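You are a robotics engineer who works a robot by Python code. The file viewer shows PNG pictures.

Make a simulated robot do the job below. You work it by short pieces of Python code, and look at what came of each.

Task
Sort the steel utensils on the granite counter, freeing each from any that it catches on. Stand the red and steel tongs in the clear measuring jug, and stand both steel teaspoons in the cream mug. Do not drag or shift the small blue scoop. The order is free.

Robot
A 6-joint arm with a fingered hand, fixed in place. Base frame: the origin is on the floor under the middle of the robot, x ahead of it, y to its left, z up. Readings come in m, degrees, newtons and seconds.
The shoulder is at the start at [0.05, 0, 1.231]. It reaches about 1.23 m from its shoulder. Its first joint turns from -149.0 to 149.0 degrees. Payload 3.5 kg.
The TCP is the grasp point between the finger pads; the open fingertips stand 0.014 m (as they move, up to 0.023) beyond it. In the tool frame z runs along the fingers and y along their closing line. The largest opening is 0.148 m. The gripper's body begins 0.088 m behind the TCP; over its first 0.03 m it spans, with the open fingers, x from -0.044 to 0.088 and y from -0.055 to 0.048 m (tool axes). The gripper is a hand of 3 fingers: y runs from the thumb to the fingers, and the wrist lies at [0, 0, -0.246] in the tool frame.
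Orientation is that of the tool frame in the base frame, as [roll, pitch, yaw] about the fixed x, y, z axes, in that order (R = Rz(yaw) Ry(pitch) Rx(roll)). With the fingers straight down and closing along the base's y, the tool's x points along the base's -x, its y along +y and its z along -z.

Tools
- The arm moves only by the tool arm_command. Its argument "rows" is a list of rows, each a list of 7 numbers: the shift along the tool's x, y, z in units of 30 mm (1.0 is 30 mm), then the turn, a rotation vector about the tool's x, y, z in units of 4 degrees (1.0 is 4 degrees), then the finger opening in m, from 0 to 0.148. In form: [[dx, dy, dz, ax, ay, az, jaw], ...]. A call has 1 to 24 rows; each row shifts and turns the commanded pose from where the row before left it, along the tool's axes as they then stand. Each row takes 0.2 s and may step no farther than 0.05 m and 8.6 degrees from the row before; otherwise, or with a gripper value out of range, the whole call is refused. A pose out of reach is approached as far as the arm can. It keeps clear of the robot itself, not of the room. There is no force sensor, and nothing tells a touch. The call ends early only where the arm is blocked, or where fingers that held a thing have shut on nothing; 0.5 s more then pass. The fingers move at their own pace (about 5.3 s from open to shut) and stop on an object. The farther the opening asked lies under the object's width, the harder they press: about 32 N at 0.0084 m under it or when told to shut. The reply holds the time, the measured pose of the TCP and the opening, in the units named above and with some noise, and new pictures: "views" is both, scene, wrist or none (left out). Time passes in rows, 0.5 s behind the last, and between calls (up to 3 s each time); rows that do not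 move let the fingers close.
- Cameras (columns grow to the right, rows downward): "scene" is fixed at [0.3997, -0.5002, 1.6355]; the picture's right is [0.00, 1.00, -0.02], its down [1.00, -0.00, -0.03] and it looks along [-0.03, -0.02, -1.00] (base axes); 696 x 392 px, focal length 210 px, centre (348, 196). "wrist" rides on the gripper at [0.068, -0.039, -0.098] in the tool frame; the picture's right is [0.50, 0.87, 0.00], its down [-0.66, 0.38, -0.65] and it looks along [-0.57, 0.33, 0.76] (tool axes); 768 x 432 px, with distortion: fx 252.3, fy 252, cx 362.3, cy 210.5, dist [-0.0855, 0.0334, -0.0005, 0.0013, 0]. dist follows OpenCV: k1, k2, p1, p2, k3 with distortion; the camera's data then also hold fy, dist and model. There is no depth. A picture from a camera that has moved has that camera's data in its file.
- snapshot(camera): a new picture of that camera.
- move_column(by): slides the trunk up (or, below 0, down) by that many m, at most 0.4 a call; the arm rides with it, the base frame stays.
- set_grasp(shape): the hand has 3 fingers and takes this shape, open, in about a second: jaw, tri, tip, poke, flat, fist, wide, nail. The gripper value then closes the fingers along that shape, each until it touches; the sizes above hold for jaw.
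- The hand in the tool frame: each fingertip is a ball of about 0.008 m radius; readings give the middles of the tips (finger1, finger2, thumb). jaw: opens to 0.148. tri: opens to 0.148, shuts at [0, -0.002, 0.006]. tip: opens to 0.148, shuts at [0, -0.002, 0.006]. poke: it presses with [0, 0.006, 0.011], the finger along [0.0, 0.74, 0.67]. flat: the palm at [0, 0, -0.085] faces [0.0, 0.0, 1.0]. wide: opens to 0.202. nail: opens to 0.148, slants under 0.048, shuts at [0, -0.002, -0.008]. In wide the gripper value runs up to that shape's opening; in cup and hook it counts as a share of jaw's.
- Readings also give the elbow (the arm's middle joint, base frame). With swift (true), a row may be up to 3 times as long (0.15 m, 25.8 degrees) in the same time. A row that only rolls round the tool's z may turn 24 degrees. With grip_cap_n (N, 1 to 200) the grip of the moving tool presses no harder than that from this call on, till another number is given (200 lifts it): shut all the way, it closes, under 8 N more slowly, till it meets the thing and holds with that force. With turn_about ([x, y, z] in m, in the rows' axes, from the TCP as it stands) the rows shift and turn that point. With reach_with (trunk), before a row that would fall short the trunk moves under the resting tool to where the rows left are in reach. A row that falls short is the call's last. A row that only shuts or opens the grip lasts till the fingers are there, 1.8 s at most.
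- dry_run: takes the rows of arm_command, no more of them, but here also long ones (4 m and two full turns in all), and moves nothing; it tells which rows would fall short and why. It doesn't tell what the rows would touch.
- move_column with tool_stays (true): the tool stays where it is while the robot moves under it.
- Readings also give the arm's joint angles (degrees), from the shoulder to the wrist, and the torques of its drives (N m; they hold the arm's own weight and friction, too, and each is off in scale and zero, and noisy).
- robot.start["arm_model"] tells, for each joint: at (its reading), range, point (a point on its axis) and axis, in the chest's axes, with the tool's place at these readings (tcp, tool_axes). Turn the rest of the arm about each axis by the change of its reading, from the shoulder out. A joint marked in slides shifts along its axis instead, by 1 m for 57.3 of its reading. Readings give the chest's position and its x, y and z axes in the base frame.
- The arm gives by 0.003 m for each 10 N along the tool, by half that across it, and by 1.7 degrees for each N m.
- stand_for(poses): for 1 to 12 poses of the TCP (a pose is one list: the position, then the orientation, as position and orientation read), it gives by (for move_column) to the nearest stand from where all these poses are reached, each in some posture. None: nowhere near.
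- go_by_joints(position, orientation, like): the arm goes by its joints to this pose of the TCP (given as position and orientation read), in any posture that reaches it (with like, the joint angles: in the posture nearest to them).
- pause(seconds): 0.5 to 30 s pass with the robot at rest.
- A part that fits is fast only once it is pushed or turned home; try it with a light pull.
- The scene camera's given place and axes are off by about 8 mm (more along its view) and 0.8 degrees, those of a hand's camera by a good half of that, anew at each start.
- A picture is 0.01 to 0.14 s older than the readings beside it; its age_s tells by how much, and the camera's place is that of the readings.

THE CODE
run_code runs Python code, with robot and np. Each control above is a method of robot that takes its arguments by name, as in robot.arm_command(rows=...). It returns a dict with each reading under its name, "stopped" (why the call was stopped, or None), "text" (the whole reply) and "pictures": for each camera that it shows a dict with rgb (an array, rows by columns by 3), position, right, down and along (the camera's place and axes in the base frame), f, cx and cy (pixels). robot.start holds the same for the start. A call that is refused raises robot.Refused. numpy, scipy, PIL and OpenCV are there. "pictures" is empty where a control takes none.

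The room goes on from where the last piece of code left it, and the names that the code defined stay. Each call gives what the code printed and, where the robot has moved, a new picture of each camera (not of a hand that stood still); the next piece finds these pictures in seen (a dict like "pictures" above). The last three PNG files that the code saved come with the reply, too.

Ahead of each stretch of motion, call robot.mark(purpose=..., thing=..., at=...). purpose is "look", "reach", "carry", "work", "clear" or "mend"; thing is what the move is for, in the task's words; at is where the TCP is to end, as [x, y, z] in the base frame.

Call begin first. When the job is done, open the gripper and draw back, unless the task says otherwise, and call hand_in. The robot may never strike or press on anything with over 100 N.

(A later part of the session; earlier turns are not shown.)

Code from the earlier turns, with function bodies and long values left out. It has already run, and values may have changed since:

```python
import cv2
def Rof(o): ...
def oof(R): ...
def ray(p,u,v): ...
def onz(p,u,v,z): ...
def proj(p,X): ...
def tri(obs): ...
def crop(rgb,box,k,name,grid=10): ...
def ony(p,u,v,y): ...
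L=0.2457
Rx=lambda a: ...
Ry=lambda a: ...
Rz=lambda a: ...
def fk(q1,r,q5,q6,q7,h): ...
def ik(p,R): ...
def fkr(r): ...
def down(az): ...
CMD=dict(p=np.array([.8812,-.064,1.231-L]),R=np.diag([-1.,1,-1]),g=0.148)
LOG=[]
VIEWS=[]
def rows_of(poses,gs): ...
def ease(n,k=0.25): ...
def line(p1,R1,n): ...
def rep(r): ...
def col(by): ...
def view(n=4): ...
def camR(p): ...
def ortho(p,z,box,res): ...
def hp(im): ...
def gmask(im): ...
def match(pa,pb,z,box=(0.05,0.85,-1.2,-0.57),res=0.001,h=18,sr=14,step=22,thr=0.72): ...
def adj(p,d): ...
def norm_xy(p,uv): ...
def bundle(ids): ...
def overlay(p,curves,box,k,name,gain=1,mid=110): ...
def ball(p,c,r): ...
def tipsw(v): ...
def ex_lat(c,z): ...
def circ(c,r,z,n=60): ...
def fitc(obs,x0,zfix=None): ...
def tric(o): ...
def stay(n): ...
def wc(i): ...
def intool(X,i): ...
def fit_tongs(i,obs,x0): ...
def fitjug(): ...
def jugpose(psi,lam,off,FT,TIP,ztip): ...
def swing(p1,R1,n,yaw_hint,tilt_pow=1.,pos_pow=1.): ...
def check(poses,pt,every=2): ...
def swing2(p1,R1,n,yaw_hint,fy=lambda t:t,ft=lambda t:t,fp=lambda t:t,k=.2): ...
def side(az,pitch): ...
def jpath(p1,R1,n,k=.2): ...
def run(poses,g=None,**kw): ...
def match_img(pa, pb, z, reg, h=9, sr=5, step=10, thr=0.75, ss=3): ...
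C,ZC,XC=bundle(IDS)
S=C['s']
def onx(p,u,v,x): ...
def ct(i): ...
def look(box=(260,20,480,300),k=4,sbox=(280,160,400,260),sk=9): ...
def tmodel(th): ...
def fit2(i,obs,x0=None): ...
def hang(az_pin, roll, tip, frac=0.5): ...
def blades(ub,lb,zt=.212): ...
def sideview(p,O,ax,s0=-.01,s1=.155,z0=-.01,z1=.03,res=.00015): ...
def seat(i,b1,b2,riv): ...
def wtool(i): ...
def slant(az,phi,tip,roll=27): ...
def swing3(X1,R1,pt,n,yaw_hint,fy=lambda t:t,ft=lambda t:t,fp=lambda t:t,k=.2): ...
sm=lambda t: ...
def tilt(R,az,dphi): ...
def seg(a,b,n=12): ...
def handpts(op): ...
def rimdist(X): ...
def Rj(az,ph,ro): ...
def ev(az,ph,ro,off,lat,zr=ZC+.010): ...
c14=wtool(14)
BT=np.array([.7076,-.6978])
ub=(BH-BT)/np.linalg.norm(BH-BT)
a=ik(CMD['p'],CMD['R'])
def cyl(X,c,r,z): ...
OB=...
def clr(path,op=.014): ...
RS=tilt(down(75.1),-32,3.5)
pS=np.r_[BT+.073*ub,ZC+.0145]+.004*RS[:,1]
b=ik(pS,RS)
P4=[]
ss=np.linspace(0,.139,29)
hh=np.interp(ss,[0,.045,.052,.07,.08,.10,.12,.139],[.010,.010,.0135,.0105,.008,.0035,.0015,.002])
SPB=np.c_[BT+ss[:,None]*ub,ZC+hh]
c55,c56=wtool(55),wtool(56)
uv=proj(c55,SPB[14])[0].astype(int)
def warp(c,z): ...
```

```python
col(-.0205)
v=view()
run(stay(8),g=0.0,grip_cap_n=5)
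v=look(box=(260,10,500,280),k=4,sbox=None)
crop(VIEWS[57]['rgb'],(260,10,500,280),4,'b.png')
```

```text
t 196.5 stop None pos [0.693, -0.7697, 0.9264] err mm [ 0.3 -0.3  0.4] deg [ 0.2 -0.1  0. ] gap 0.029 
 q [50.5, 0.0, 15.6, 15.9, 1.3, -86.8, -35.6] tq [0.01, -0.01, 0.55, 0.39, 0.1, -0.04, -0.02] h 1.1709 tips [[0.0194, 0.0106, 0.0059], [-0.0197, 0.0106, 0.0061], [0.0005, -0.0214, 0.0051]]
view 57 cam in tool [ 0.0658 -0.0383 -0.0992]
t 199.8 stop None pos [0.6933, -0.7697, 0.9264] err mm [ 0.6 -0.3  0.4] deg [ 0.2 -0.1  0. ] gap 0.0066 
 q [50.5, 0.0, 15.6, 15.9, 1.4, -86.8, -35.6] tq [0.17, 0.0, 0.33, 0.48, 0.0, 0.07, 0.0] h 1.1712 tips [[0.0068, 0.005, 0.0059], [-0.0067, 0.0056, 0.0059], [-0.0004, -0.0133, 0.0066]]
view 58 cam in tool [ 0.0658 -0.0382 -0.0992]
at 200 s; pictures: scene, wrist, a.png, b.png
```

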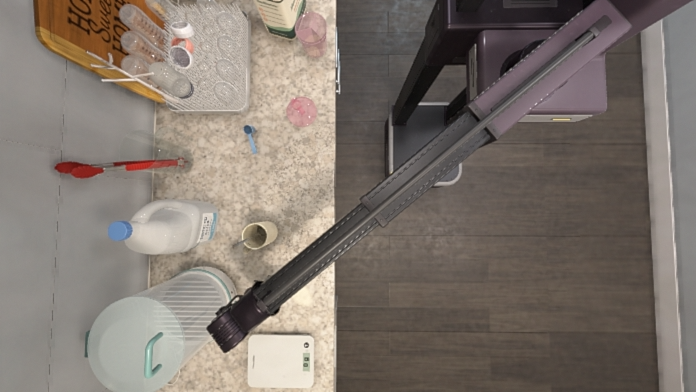

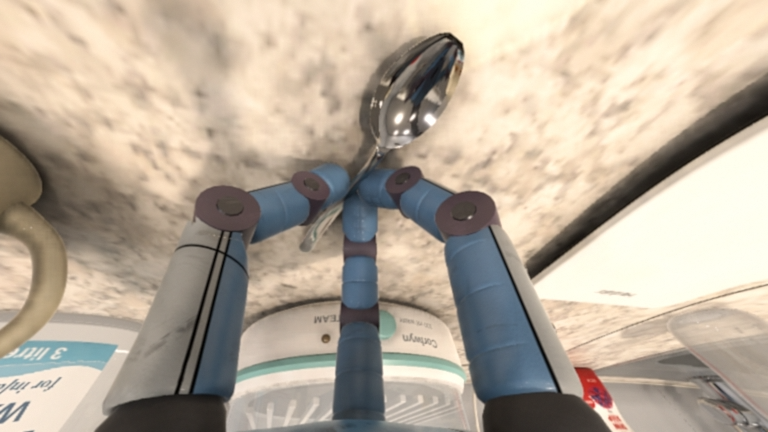

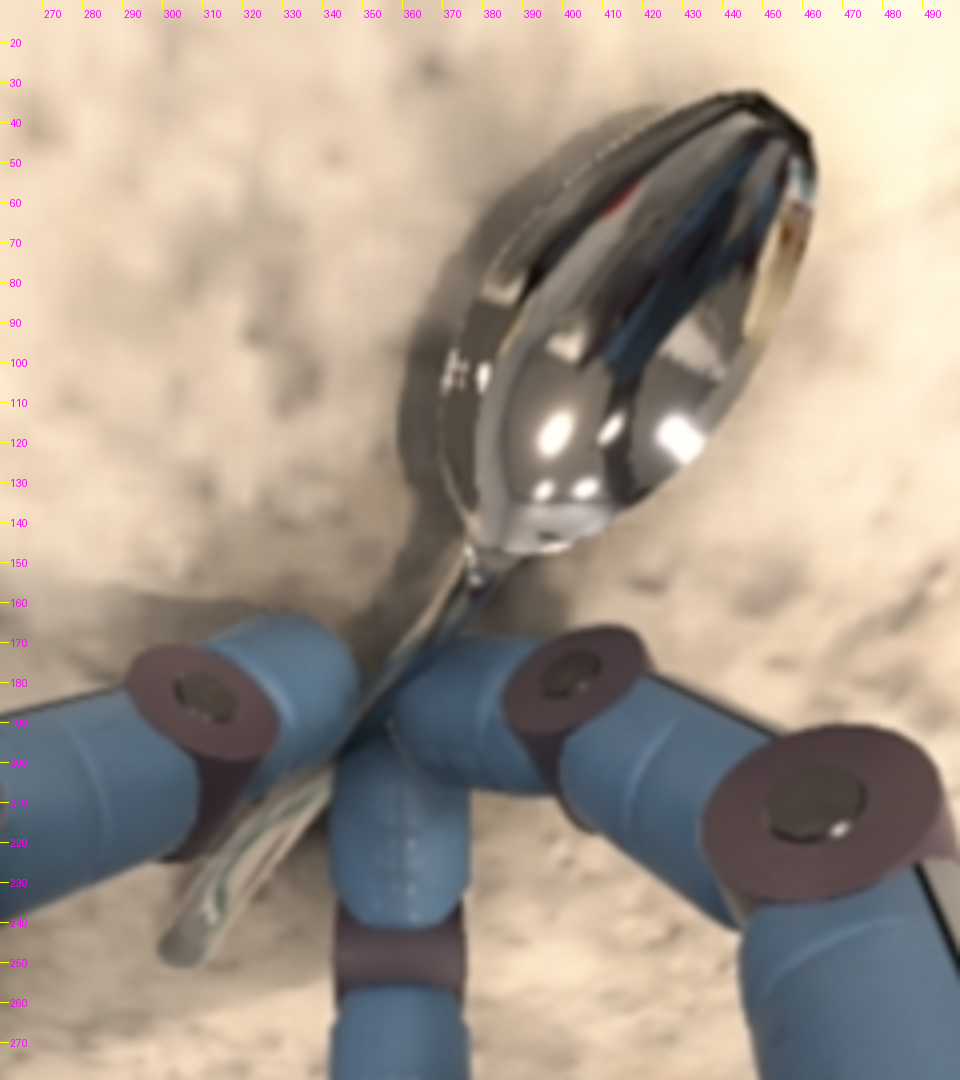

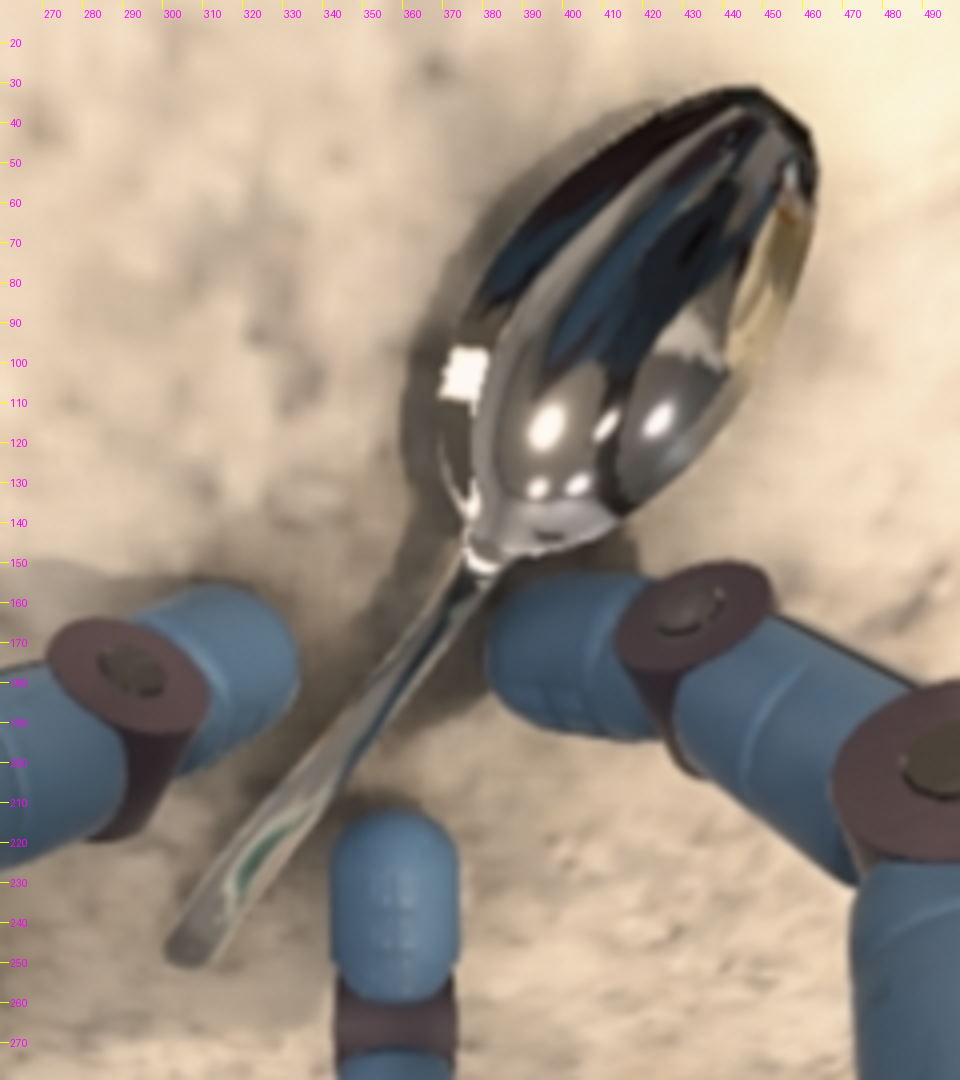

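```python
robot.mark(purpose='carry',thing='second steel teaspoon',at=[0.495,-0.79,1.035])
col(.02)
v=look(box=(260,10,500,280),k=4,sbox=None)
```

```text
t 201.3 stop the held thing left the tool; the commanded pose is now the measured one pos [0.6938, -0.7703, 0.9447] err mm [ 1.1 -0.9 -1.3] deg [ 0.2 -0.1  0. ] gap 0.0 
 q [50.5, 0.0, 15.6, 15.9, 1.4, -86.8, -35.7] tq [0.07, -0.03, 0.19, -0.17, 0.02, 0.01, 0.0] h 1.191 tips [[0.0065, 0.0031, 0.0073], [-0.0058, 0.0026, 0.0078], [0.0005, -0.0082, 0.0057]]
view 59 cam in tool [ 0.0657 -0.0381 -0.0981]
at 201 s; pictures: scene, wrist, a.png
```

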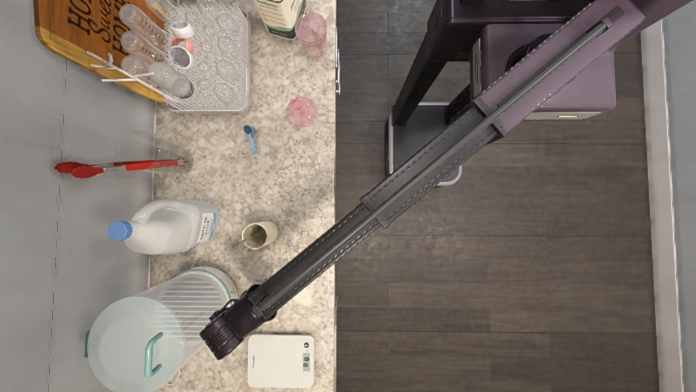

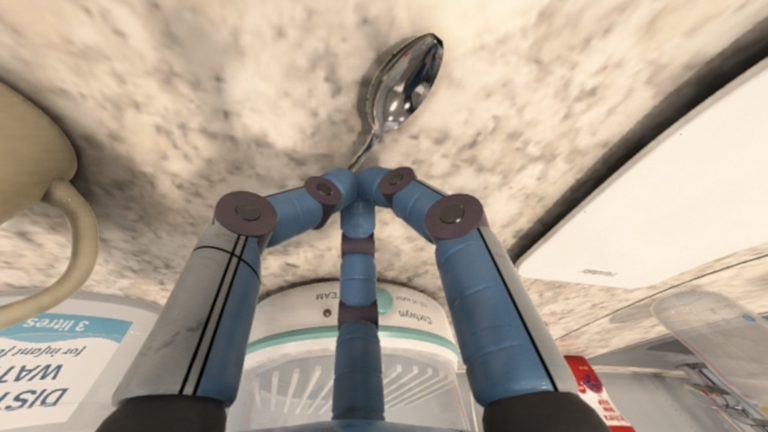

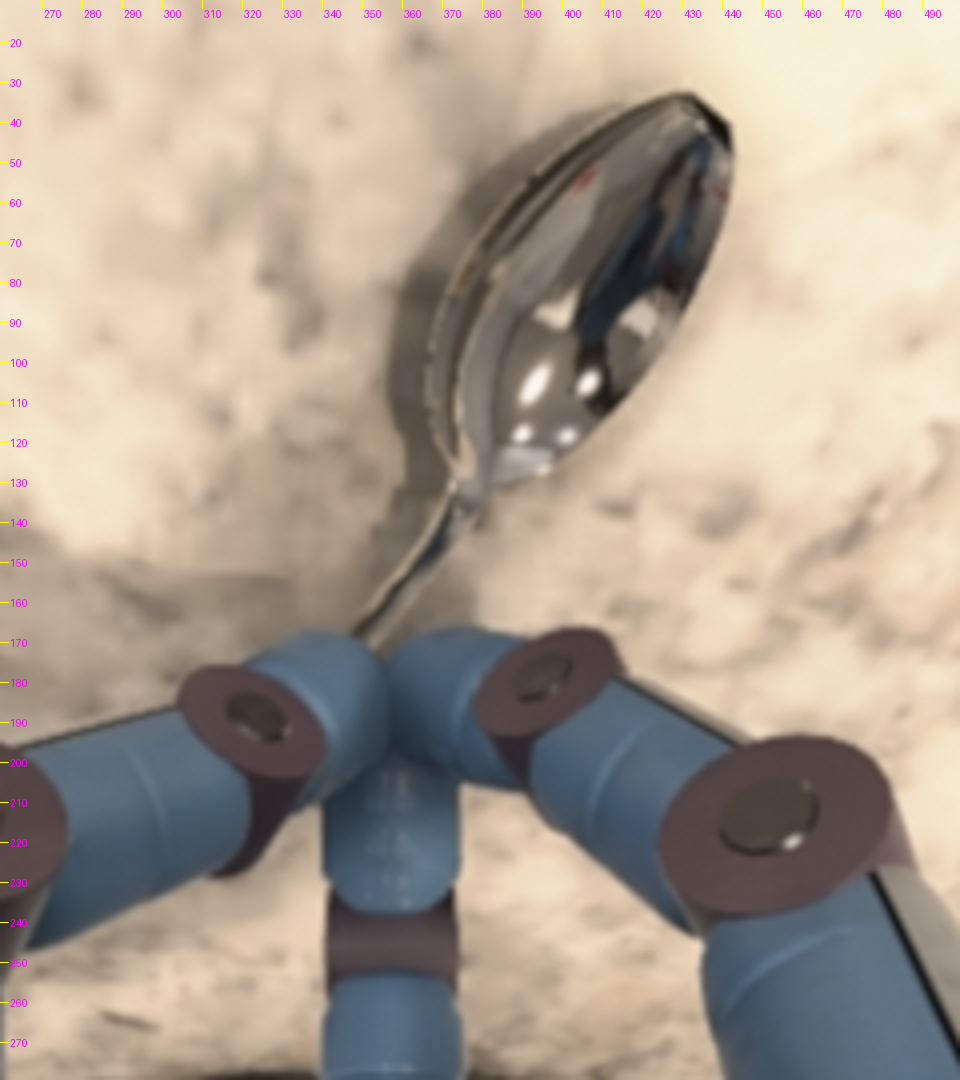

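```python
r=LOG[-1];CMD.update(p=np.array(r['position']),R=Rof(r['orientation']))
c59=wtool(59)
for u,w in[(300,283),(335,279),(385,279),(420,288)]:print(onz(c59,u,w,ZC).round(3),onz(c59,u,w+3,ZC+.004).round(3))
print('button',tri([(S,235.3,303.5),(c59,383,302),(wtool(58),384,323),(c14,256,255)]))
for t in([.079,.045,.006],[-.079,.045,.006],[0,-.09,.006]):print((CMD['p']+CMD['R']@t).round(3))
v=look(box=(260,10,500,280),k=4,sbox=None)
```

```text
[ 0.676 -0.909  0.91 ] [ 0.677 -0.907  0.914]
[ 0.707 -0.896  0.91 ] [ 0.707 -0.894  0.914]
[ 0.753 -0.887  0.91 ] [ 0.752 -0.886  0.914]
[ 0.793 -0.897  0.91 ] [ 0.792 -0.896  0.914]
button (array([ 0.7439, -0.8823,  0.9343]), [array([-0.4,  0.8]), array([-2.6, -1.7]), array([-0.9, -1.1]), array([-0.5,  0.2])])
[ 0.758 -0.706  0.94 ]
[ 0.717 -0.858  0.942]
[ 0.607 -0.747  0.933]
view 60 cam in tool [ 0.0667 -0.0392 -0.0992]
at 201 s; pictures: a.png
```

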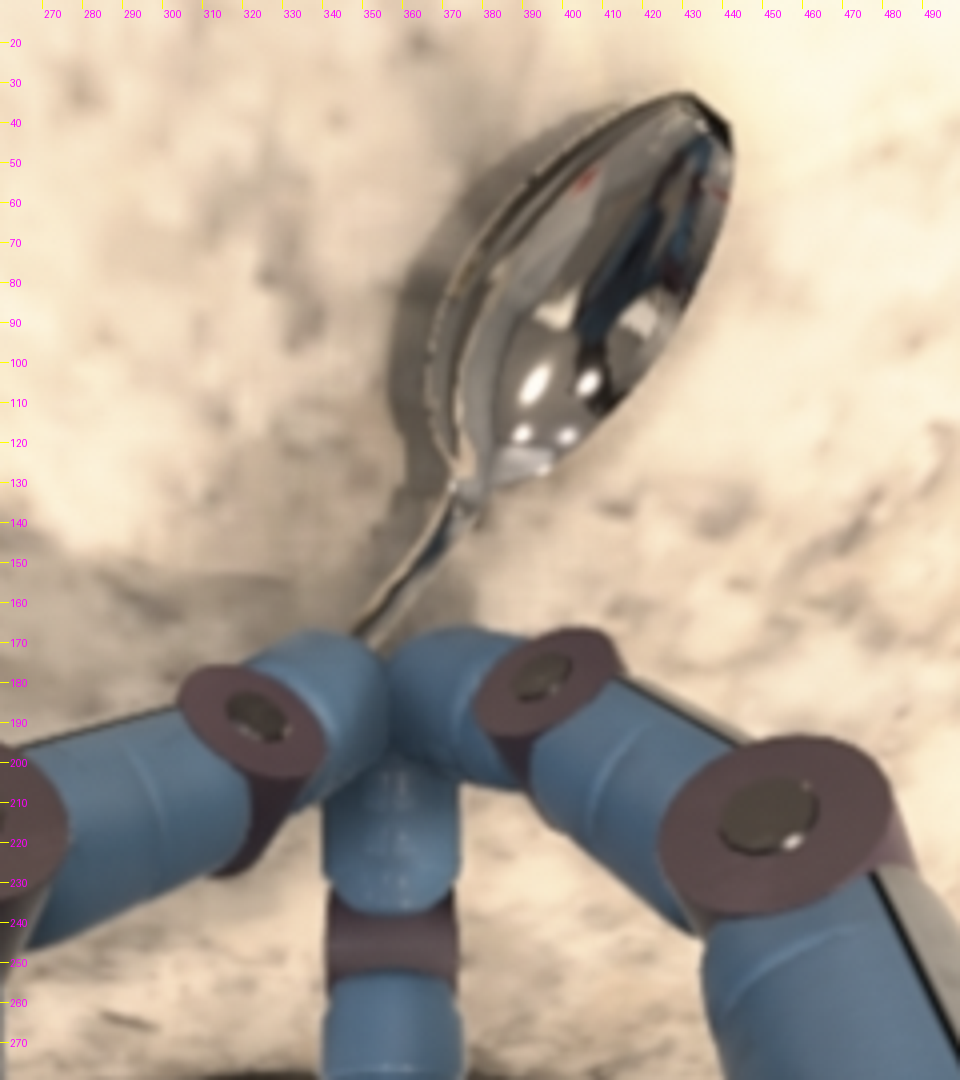

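```python
robot.mark(purpose='mend',thing='second steel teaspoon',at=[0.693,-0.77,0.915])
rep(robot.set_grasp(shape='nail'));CMD['g']=.148
v=view()
run(stay(3),g=[.10,.06,.022],grip_cap_n=20)
v=look(box=(160,10,560,300),k=3,sbox=None)
crop(VIEWS[61]['rgb'],(0,0,768,432),2,'b.png',50)
```

```text
t 202.2 stop None pos [0.6938, -0.7703, 0.9448] err mm [0.  0.  0.1] deg [0. 0. 0.] gap 0.1392 
 q [50.5, 0.0, 15.6, 15.9, 1.4, -86.8, -35.7] tq [0.02, -0.06, 0.22, 0.25, 0.02, 0.01, 0.0] h 1.191 tips [[0.0681, 0.0391, 0.0072], [-0.069, 0.0385, 0.0075], [0.0001, -0.08, 0.0072]]
view 61 cam in tool [ 0.0668 -0.0392 -0.0992]
t 206.4 stop None pos [0.6938, -0.7703, 0.9448] err mm [0.  0.  0.1] deg [0. 0. 0.] gap 0.0221 
 q [50.5, 0.0, 15.6, 15.9, 1.4, -86.8, -35.7] tq [0.04, -0.01, 0.21, -0.18, 0.03, 0.03, 0.0] h 1.191 tips [[0.0159, 0.0088, -0.0076], [-0.0158, 0.0094, -0.0077], [-0.0002, -0.019, -0.0076]]
view 62 cam in tool [ 0.0668 -0.0392 -0.0992]
at 206 s; pictures: scene, wrist, a.png, b.png
```

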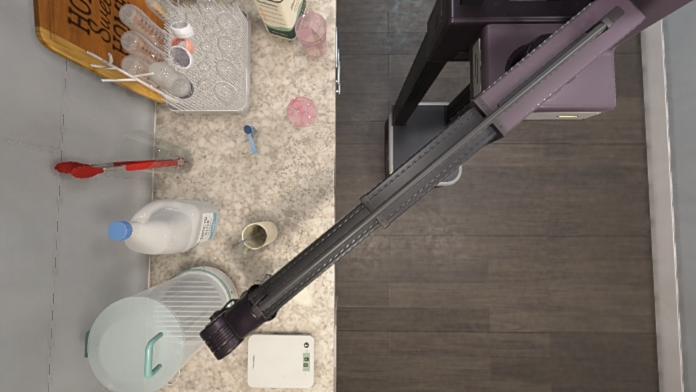

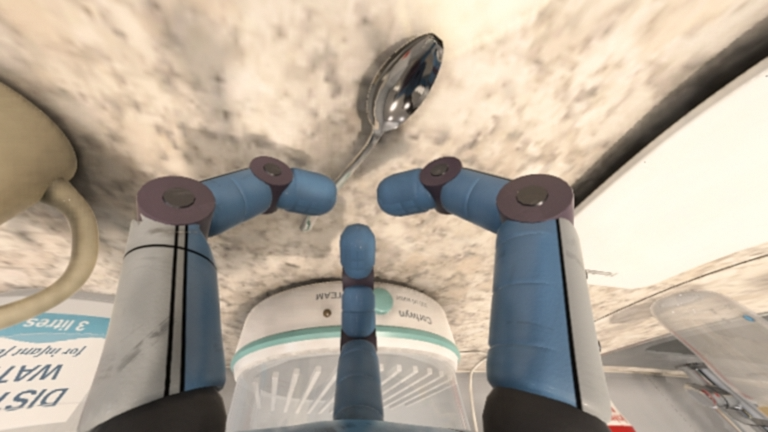

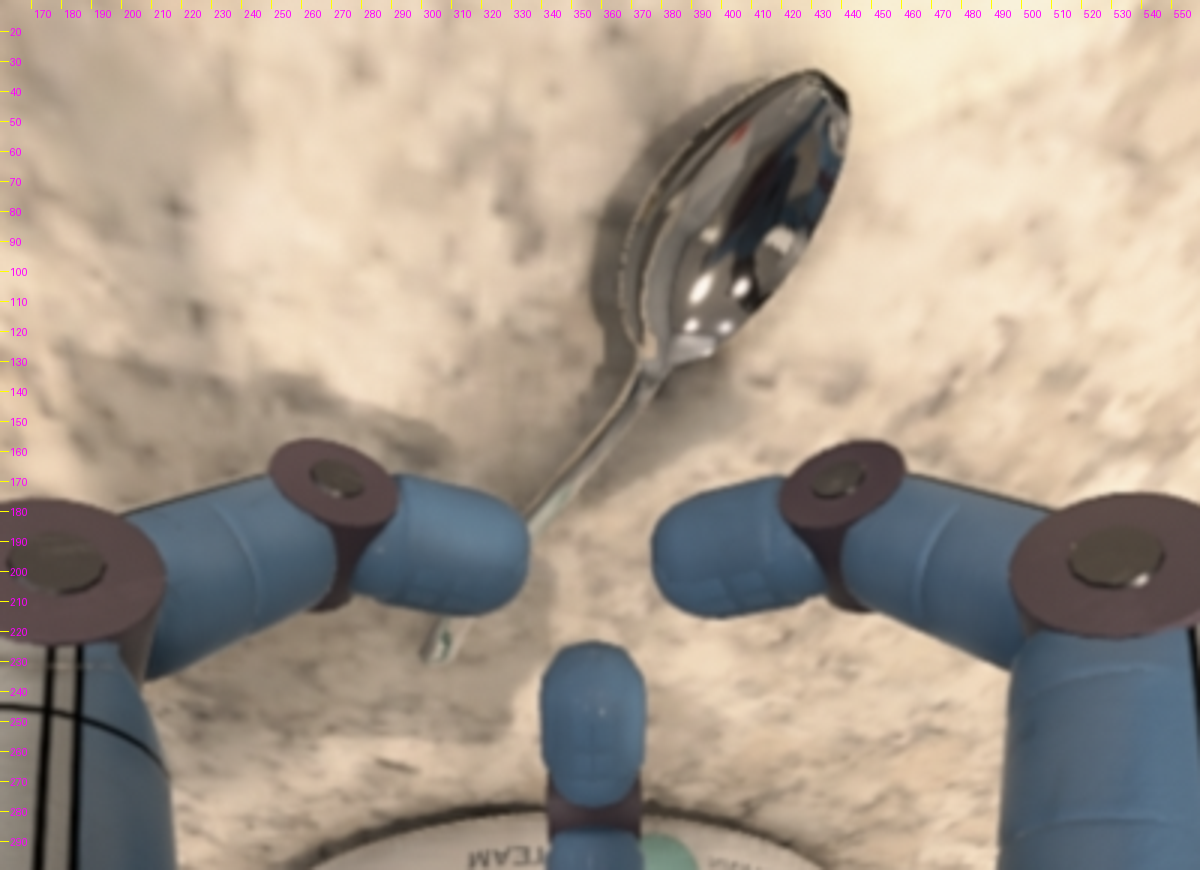

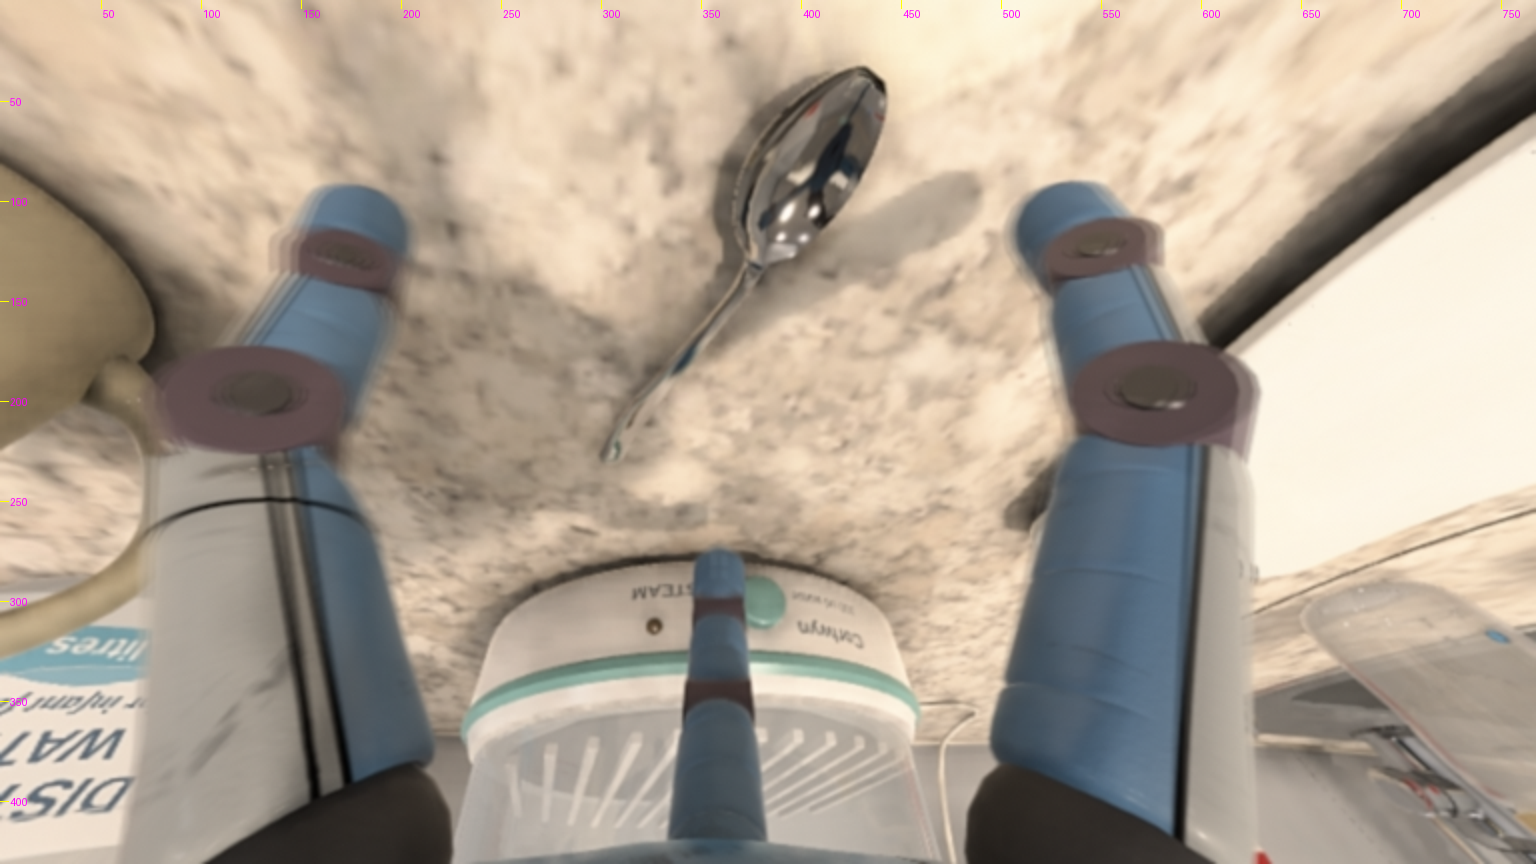

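```python
c61=wtool(61)
crop(VIEWS[61]['rgb'],(285,110,405,240),8,'a.png')
crop(VIEWS[62]['rgb'],(270,150,450,290),6,'b.png')
nb=np.array([-ub[1],ub[0]])
for (u,w),h_ in [((435,37),.010),((373,138),.0125),((357,160),.0095),((345,175),.0065),((335,187),.0045),((318,207),.003),((304,230),.003)]:
    X=onz(c61,u,w,ZC+h_);print(X.round(4),'s',((X[:2]-BT)@ub).round(4),'lat',((X[:2]-BT)@nb).round(4),intool(X+[0,0,.034],61).round(4))
c=ct(62)
for nm,(u,w) in dict(PIP=(179,196),DIP=(271.5,168.5)).items():
    o,d=ray(c,u,w);print(nm,(o+d*(.009-o[0])/d[0]).round(4))
```

```text
[ 0.7091 -0.7009  0.9197] s 0.0027 lat 0.0022 [ 0.0708 -0.0025 -0.0101]
[ 0.6974 -0.7477  0.9222] s 0.0508 lat 0.003 [ 0.0227 -0.0016 -0.0119]
[ 0.6935 -0.7633  0.9192] s 0.0669 lat 0.0033 [ 0.0066 -0.0015 -0.0086]
[ 0.6899 -0.7763  0.9162] s 0.0804 lat 0.0031 [-0.0068 -0.0019 -0.0055]
[ 0.6863 -0.7876  0.9142] s 0.0922 lat 0.0025 [-0.0187 -0.0026 -0.0033]
[ 0.6789 -0.8074  0.9127] s 0.1133 lat 0.0004 [-0.0397 -0.0048 -0.0017]
[ 0.6724 -0.8315  0.9127] s 0.1382 lat 0.0004 [-0.0647 -0.0048 -0.0013]
PIP [ 0.009  -0.0573 -0.0423]
DIP [ 0.009  -0.0396 -0.0149]
at 206 s; pictures: a.png, b.png
```

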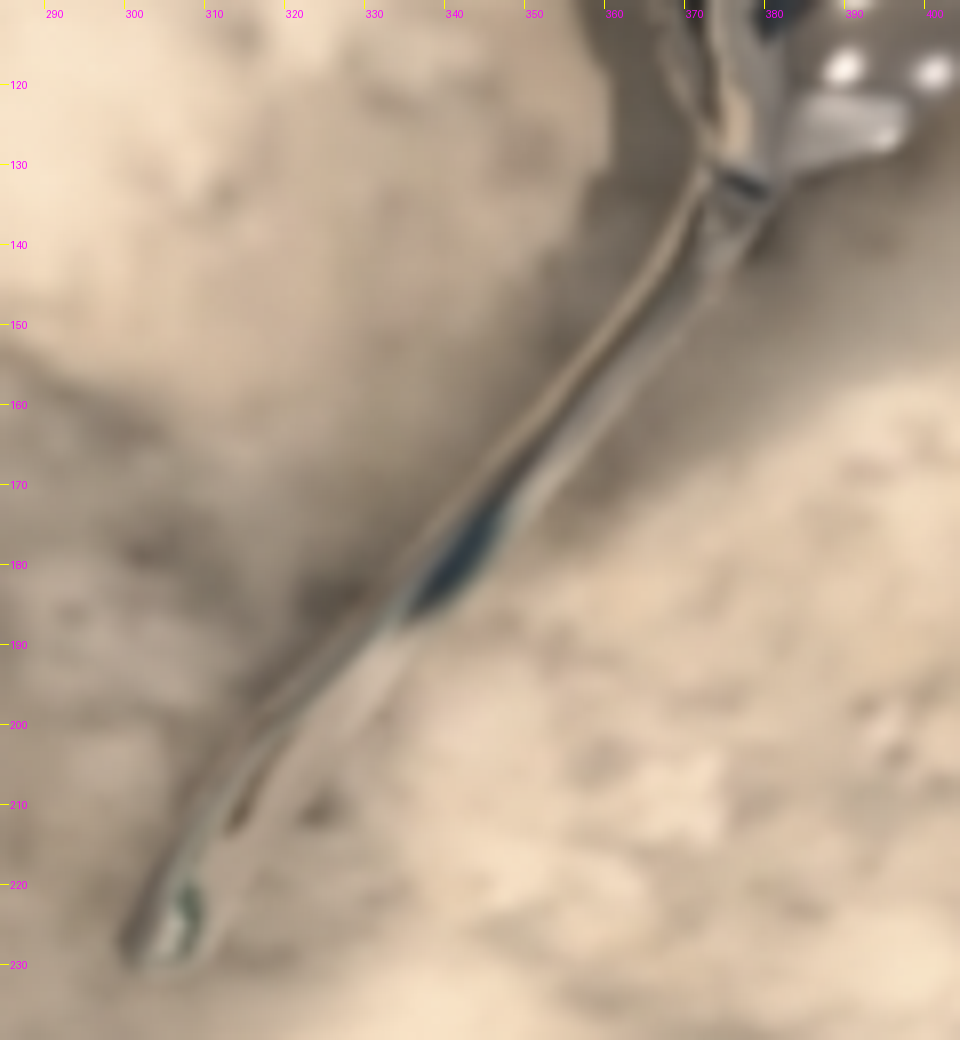

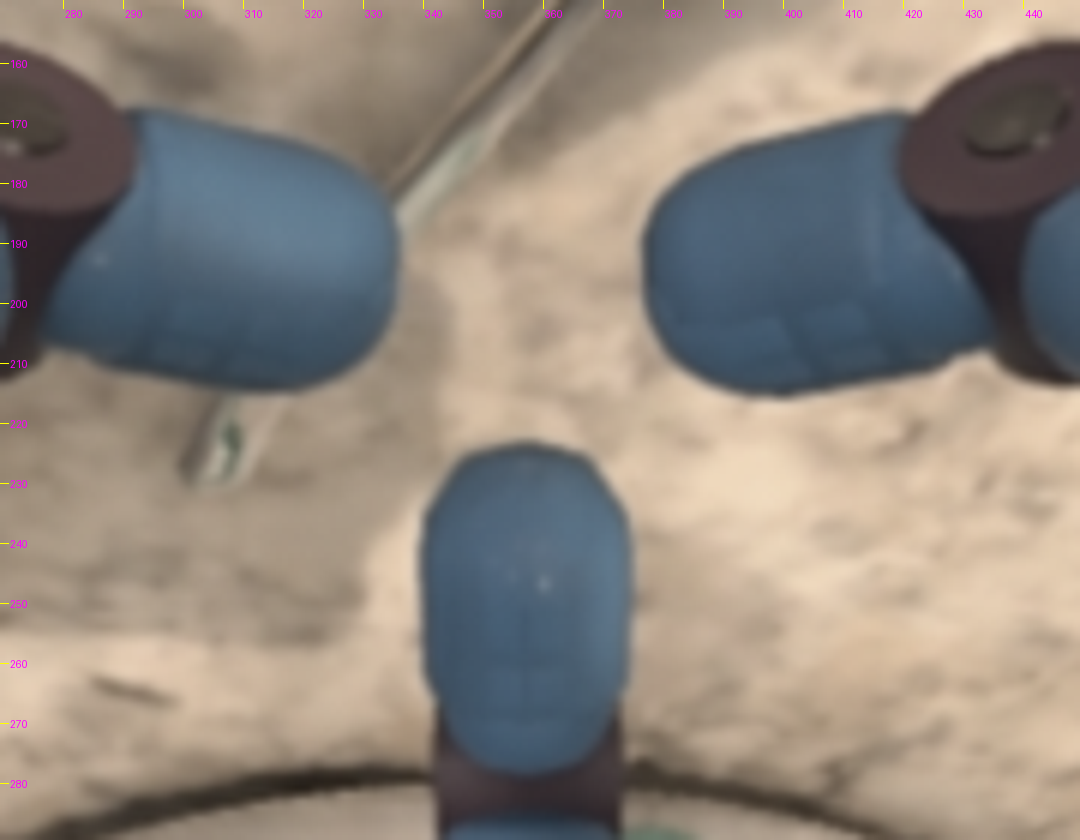

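```python
RN=tilt(down(74.0),-46,5.2);pN=np.r_[BT+.088*ub+.0025*nb,ZC+.005]-RN@[0,-.0042,-.005]
print(pN,ik(pN,RN))
P5=line(pN,RN,3);check(P5,np.zeros(3),1)
run(P5,g=.022)
col(.9108-CMD['p'][2])
v=look(box=(240,30,500,290),k=4,sbox=None)
```

```text
[ 0.6917 -0.785   0.9101] [ 50.8386   0.9917   0.4398 -84.8186 -34.8585   1.1548]
max step 0.006348849762799765 1.0339788929819758
[ 0.693 -0.774  0.945] [ 0.693 -0.774  0.945] [ 50.55   0.99   1.08 -86.21 -35.39   1.19]
[ 0.692 -0.781  0.945] [ 0.692 -0.781  0.945] [ 50.72   0.99   0.69 -85.38 -35.07   1.19]
[ 0.692 -0.785  0.945] [ 0.692 -0.785  0.945] [ 50.84   0.99   0.44 -84.82 -34.86   1.19]
every row is in reach
fingertips at the last pose, as now bent (base frame): [[0.703, -0.771, 0.954], [0.695, -0.802, 0.955], [0.672, -0.779, 0.952]]
t 207.8 stop None pos [0.6922, -0.7852, 0.9463] err mm [ 0.5 -0.2  1. ] deg [0.1 0.2 0.2] gap 0.0221 
 q [50.9, 0.0, 15.7, 15.9, 0.4, -84.9, -35.1] tq [-0.01, 0.0, -0.13, -0.13, 0.02, 0.06, 0.0] h 1.191 tips [[0.0159, 0.0088, -0.0076], [-0.0159, 0.0098, -0.0084], [-0.0002, -0.019, -0.0076]]
t 208.8 stop None pos [0.689, -0.7848, 0.9123] err mm [-2.7  0.2  1.5] deg [0.1 0.2 0.2] gap 0.0221 
 q [50.9, 0.0, 15.7, 15.9, 0.4, -84.9, -35.1] tq [0.46, 0.0, -0.24, -0.21, -0.02, 0.06, -0.02] h 1.1561 tips [[0.0159, 0.0088, -0.0076], [-0.0159, 0.0098, -0.0084], [-0.0002, -0.019, -0.0076]]
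view 63 cam in tool [ 0.0668 -0.0391 -0.0993]
at 209 s; pictures: scene, wrist, a.png
```

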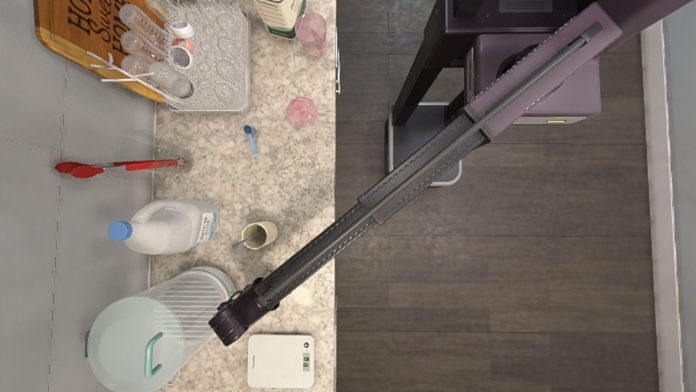

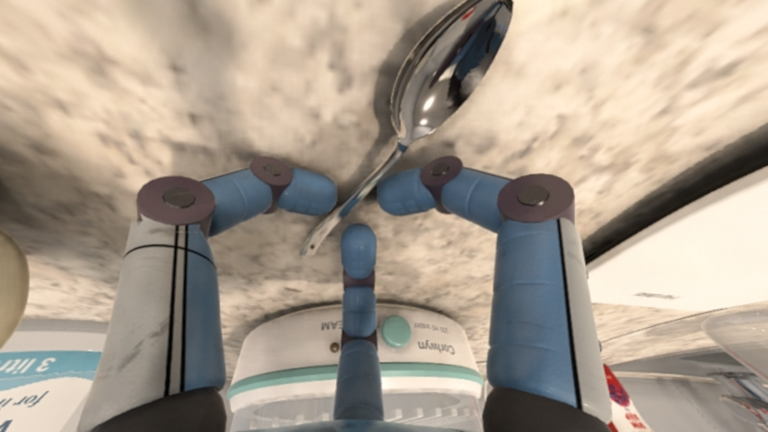

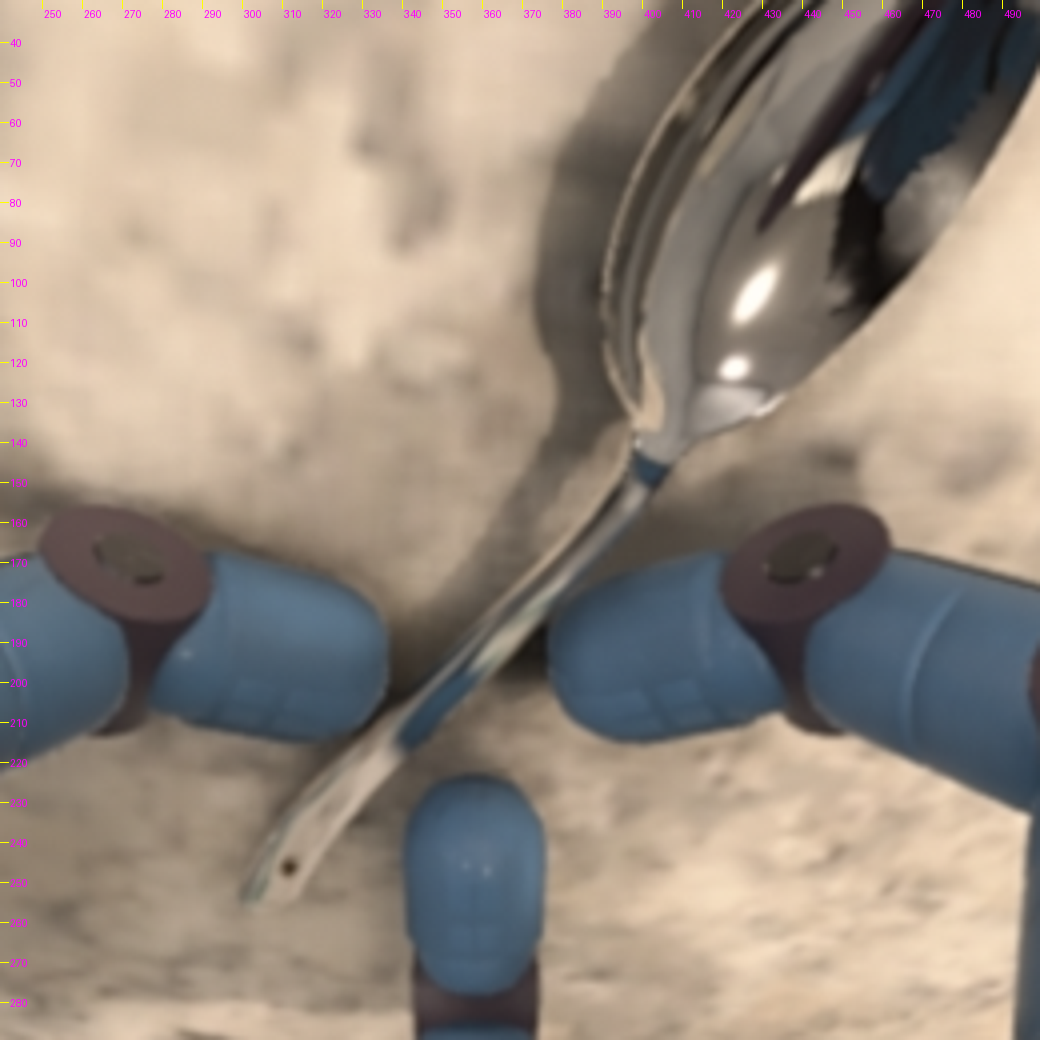

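```python
col(-.0025)
v=look(box=(240,30,500,290),k=4,sbox=None)
def shift(i,j,box):
    x0,y0,x1,y1=box;A=VIEWS[i]['rgb'];B=VIEWS[j]['rgb']
    f=lambda I:cv2.resize((I[...,2]/(I.sum(2)+1)).astype(np.float32),None,fx=4,fy=4,interpolation=cv2.INTER_CUBIC)
    m=cv2.matchTemplate(f(B[y0-8:y1+8,x0-8:x1+8]),f(A[y0:y1,x0:x1]),cv2.TM_CCOEFF_NORMED);return np.array(cv2.minMaxLoc(m)[3])/4-8
for nm,bx in dict(thumb=(295,162,342,218),f1=(372,162,415,220),f2=(336,218,380,262)).items():print(nm,shift(62,63,bx),shift(62,64,bx))
```

```text
t 209.7 stop None pos [0.6894, -0.7854, 0.9093] err mm [-2.3 -0.4  1. ] deg [-0.   0.3  0.2] gap 0.0229 
 q [50.8, 0.0, 15.7, 15.9, 0.2, -85.0, -35.1] tq [-1.17, -0.04, 0.75, 0.68, 0.36, 0.03, -0.02] h 1.1539 tips [[0.0164, 0.009, -0.0086], [-0.0159, 0.0098, -0.0084], [-0.0001, -0.0185, -0.0086]]
view 64 cam in tool [ 0.0664 -0.0401 -0.0986]
thumb [0.  0.5] [2.25 3.25]
f1 [-0.25 -0.75] [0.   0.25]
f2 [ 0.75 -0.75] [0.5  0.25]
at 210 s; pictures: scene, wrist, a.png
```

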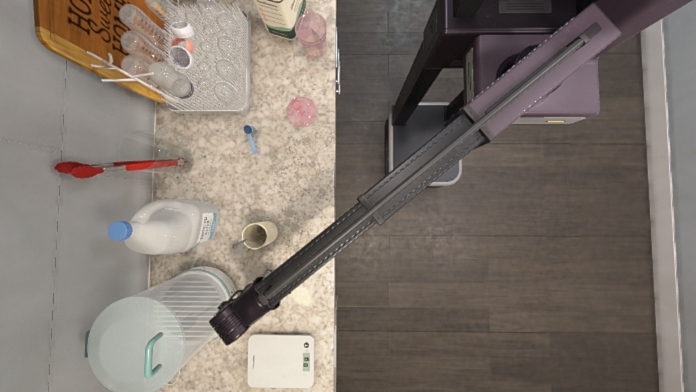

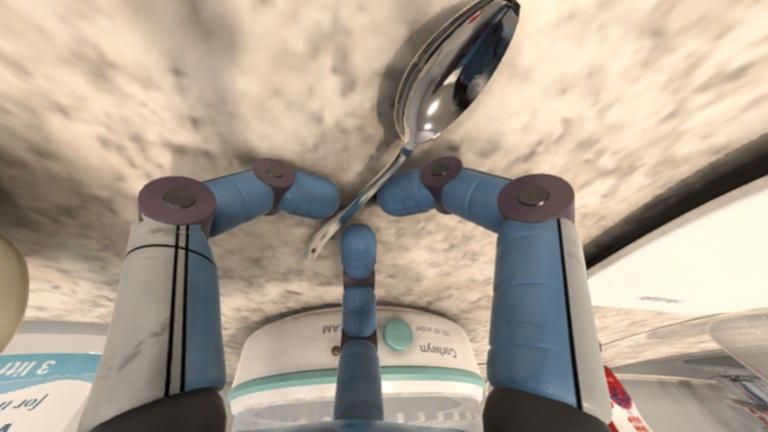

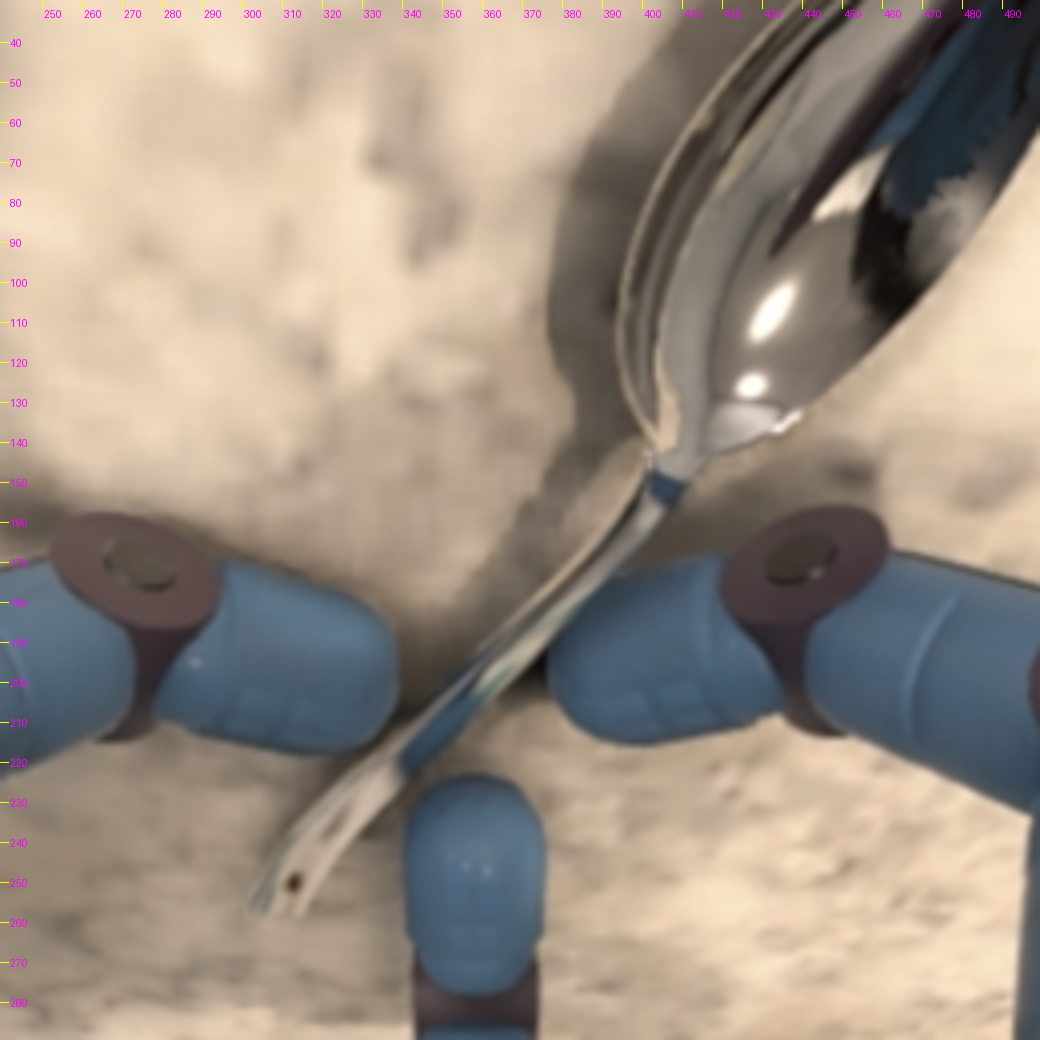

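```python
run(stay(3),g=0.0,grip_cap_n=5)
v=look(box=(240,0,540,290),k=4,sbox=None)
```

```text
t 211.1 stop None pos [0.6909, -0.7835, 0.9096] err mm [-0.8  1.5  1.3] deg [-0.   0.2  0.2] gap 0.0099 
 q [50.8, 0.0, 15.7, 15.9, 0.3, -84.9, -35.1] tq [-0.58, -0.05, 0.22, 0.12, 0.19, 0.13, 0.01] h 1.1543 tips [[0.0087, 0.0062, -0.0082], [-0.008, 0.0058, -0.0102], [-0.0005, -0.0131, -0.0094]]
view 65 cam in tool [ 0.0674 -0.0398 -0.0994]
at 211 s; pictures: scene, wrist, a.png
```

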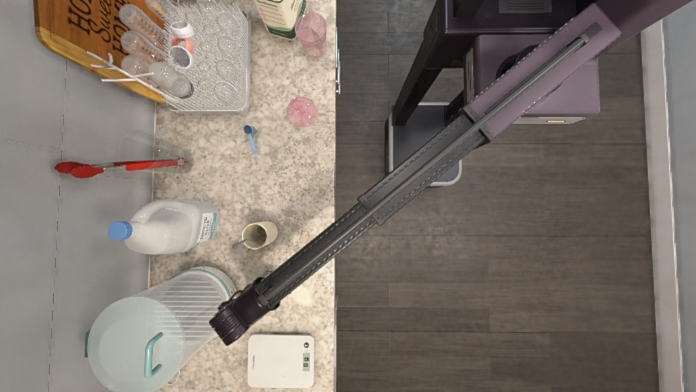

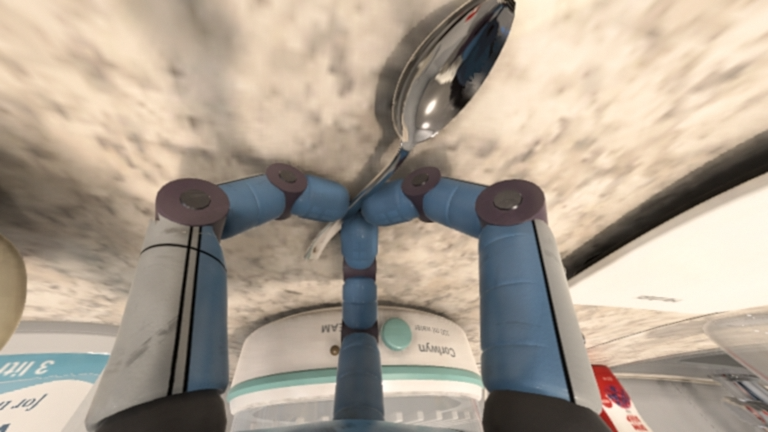

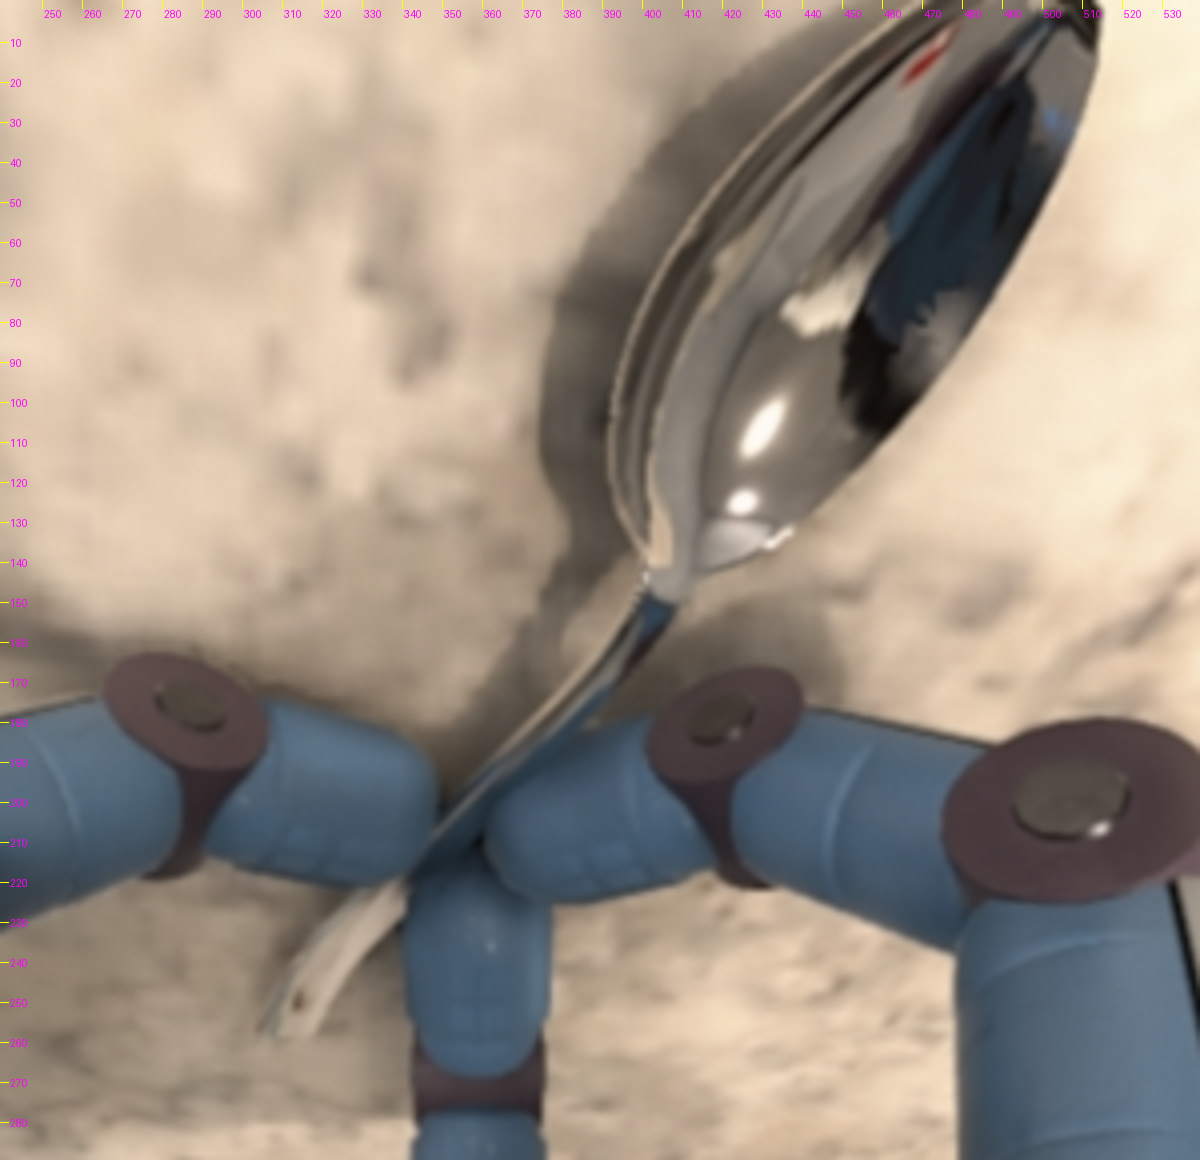

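```python
rep(robot.pause(seconds=.6))
robot.mark(purpose='carry',thing='second steel teaspoon',at=[0.495,-0.79,1.035])
col(.016)
v=look(box=(240,0,540,290),k=4,sbox=None)
```

```text
t 211.7 stop None pos [0.6909, -0.7835, 0.9096] err mm [-0.8  1.5  1.3] deg [-0.   0.   0.2] gap 0.01 
 q [50.8, 0.0, 15.7, 15.9, 0.3, -84.9, -35.0] tq [-0.51, 0.0, 0.32, 0.39, 0.13, 0.08, 0.0] h 1.1543 tips [[0.0091, 0.006, -0.0105], [-0.008, 0.0058, -0.0102], [-0.0005, -0.0131, -0.0094]]
t 212.8 stop None pos [0.6913, -0.7848, 0.925] err mm [-0.4  0.2  0.7] deg [0.  0.1 0.3] gap 0.0072 
 q [50.8, 0.0, 15.7, 15.9, 0.4, -84.9, -35.0] tq [-0.07, -0.02, -0.14, 0.11, 0.02, 0.07, -0.01] h 1.1695 tips [[0.0076, 0.0044, -0.0099], [-0.0073, 0.0047, -0.0103], [0.0003, -0.0113, -0.01]]
view 66 cam in tool [ 0.067  -0.0405 -0.0984]
at 213 s; pictures: scene, wrist, a.png
```

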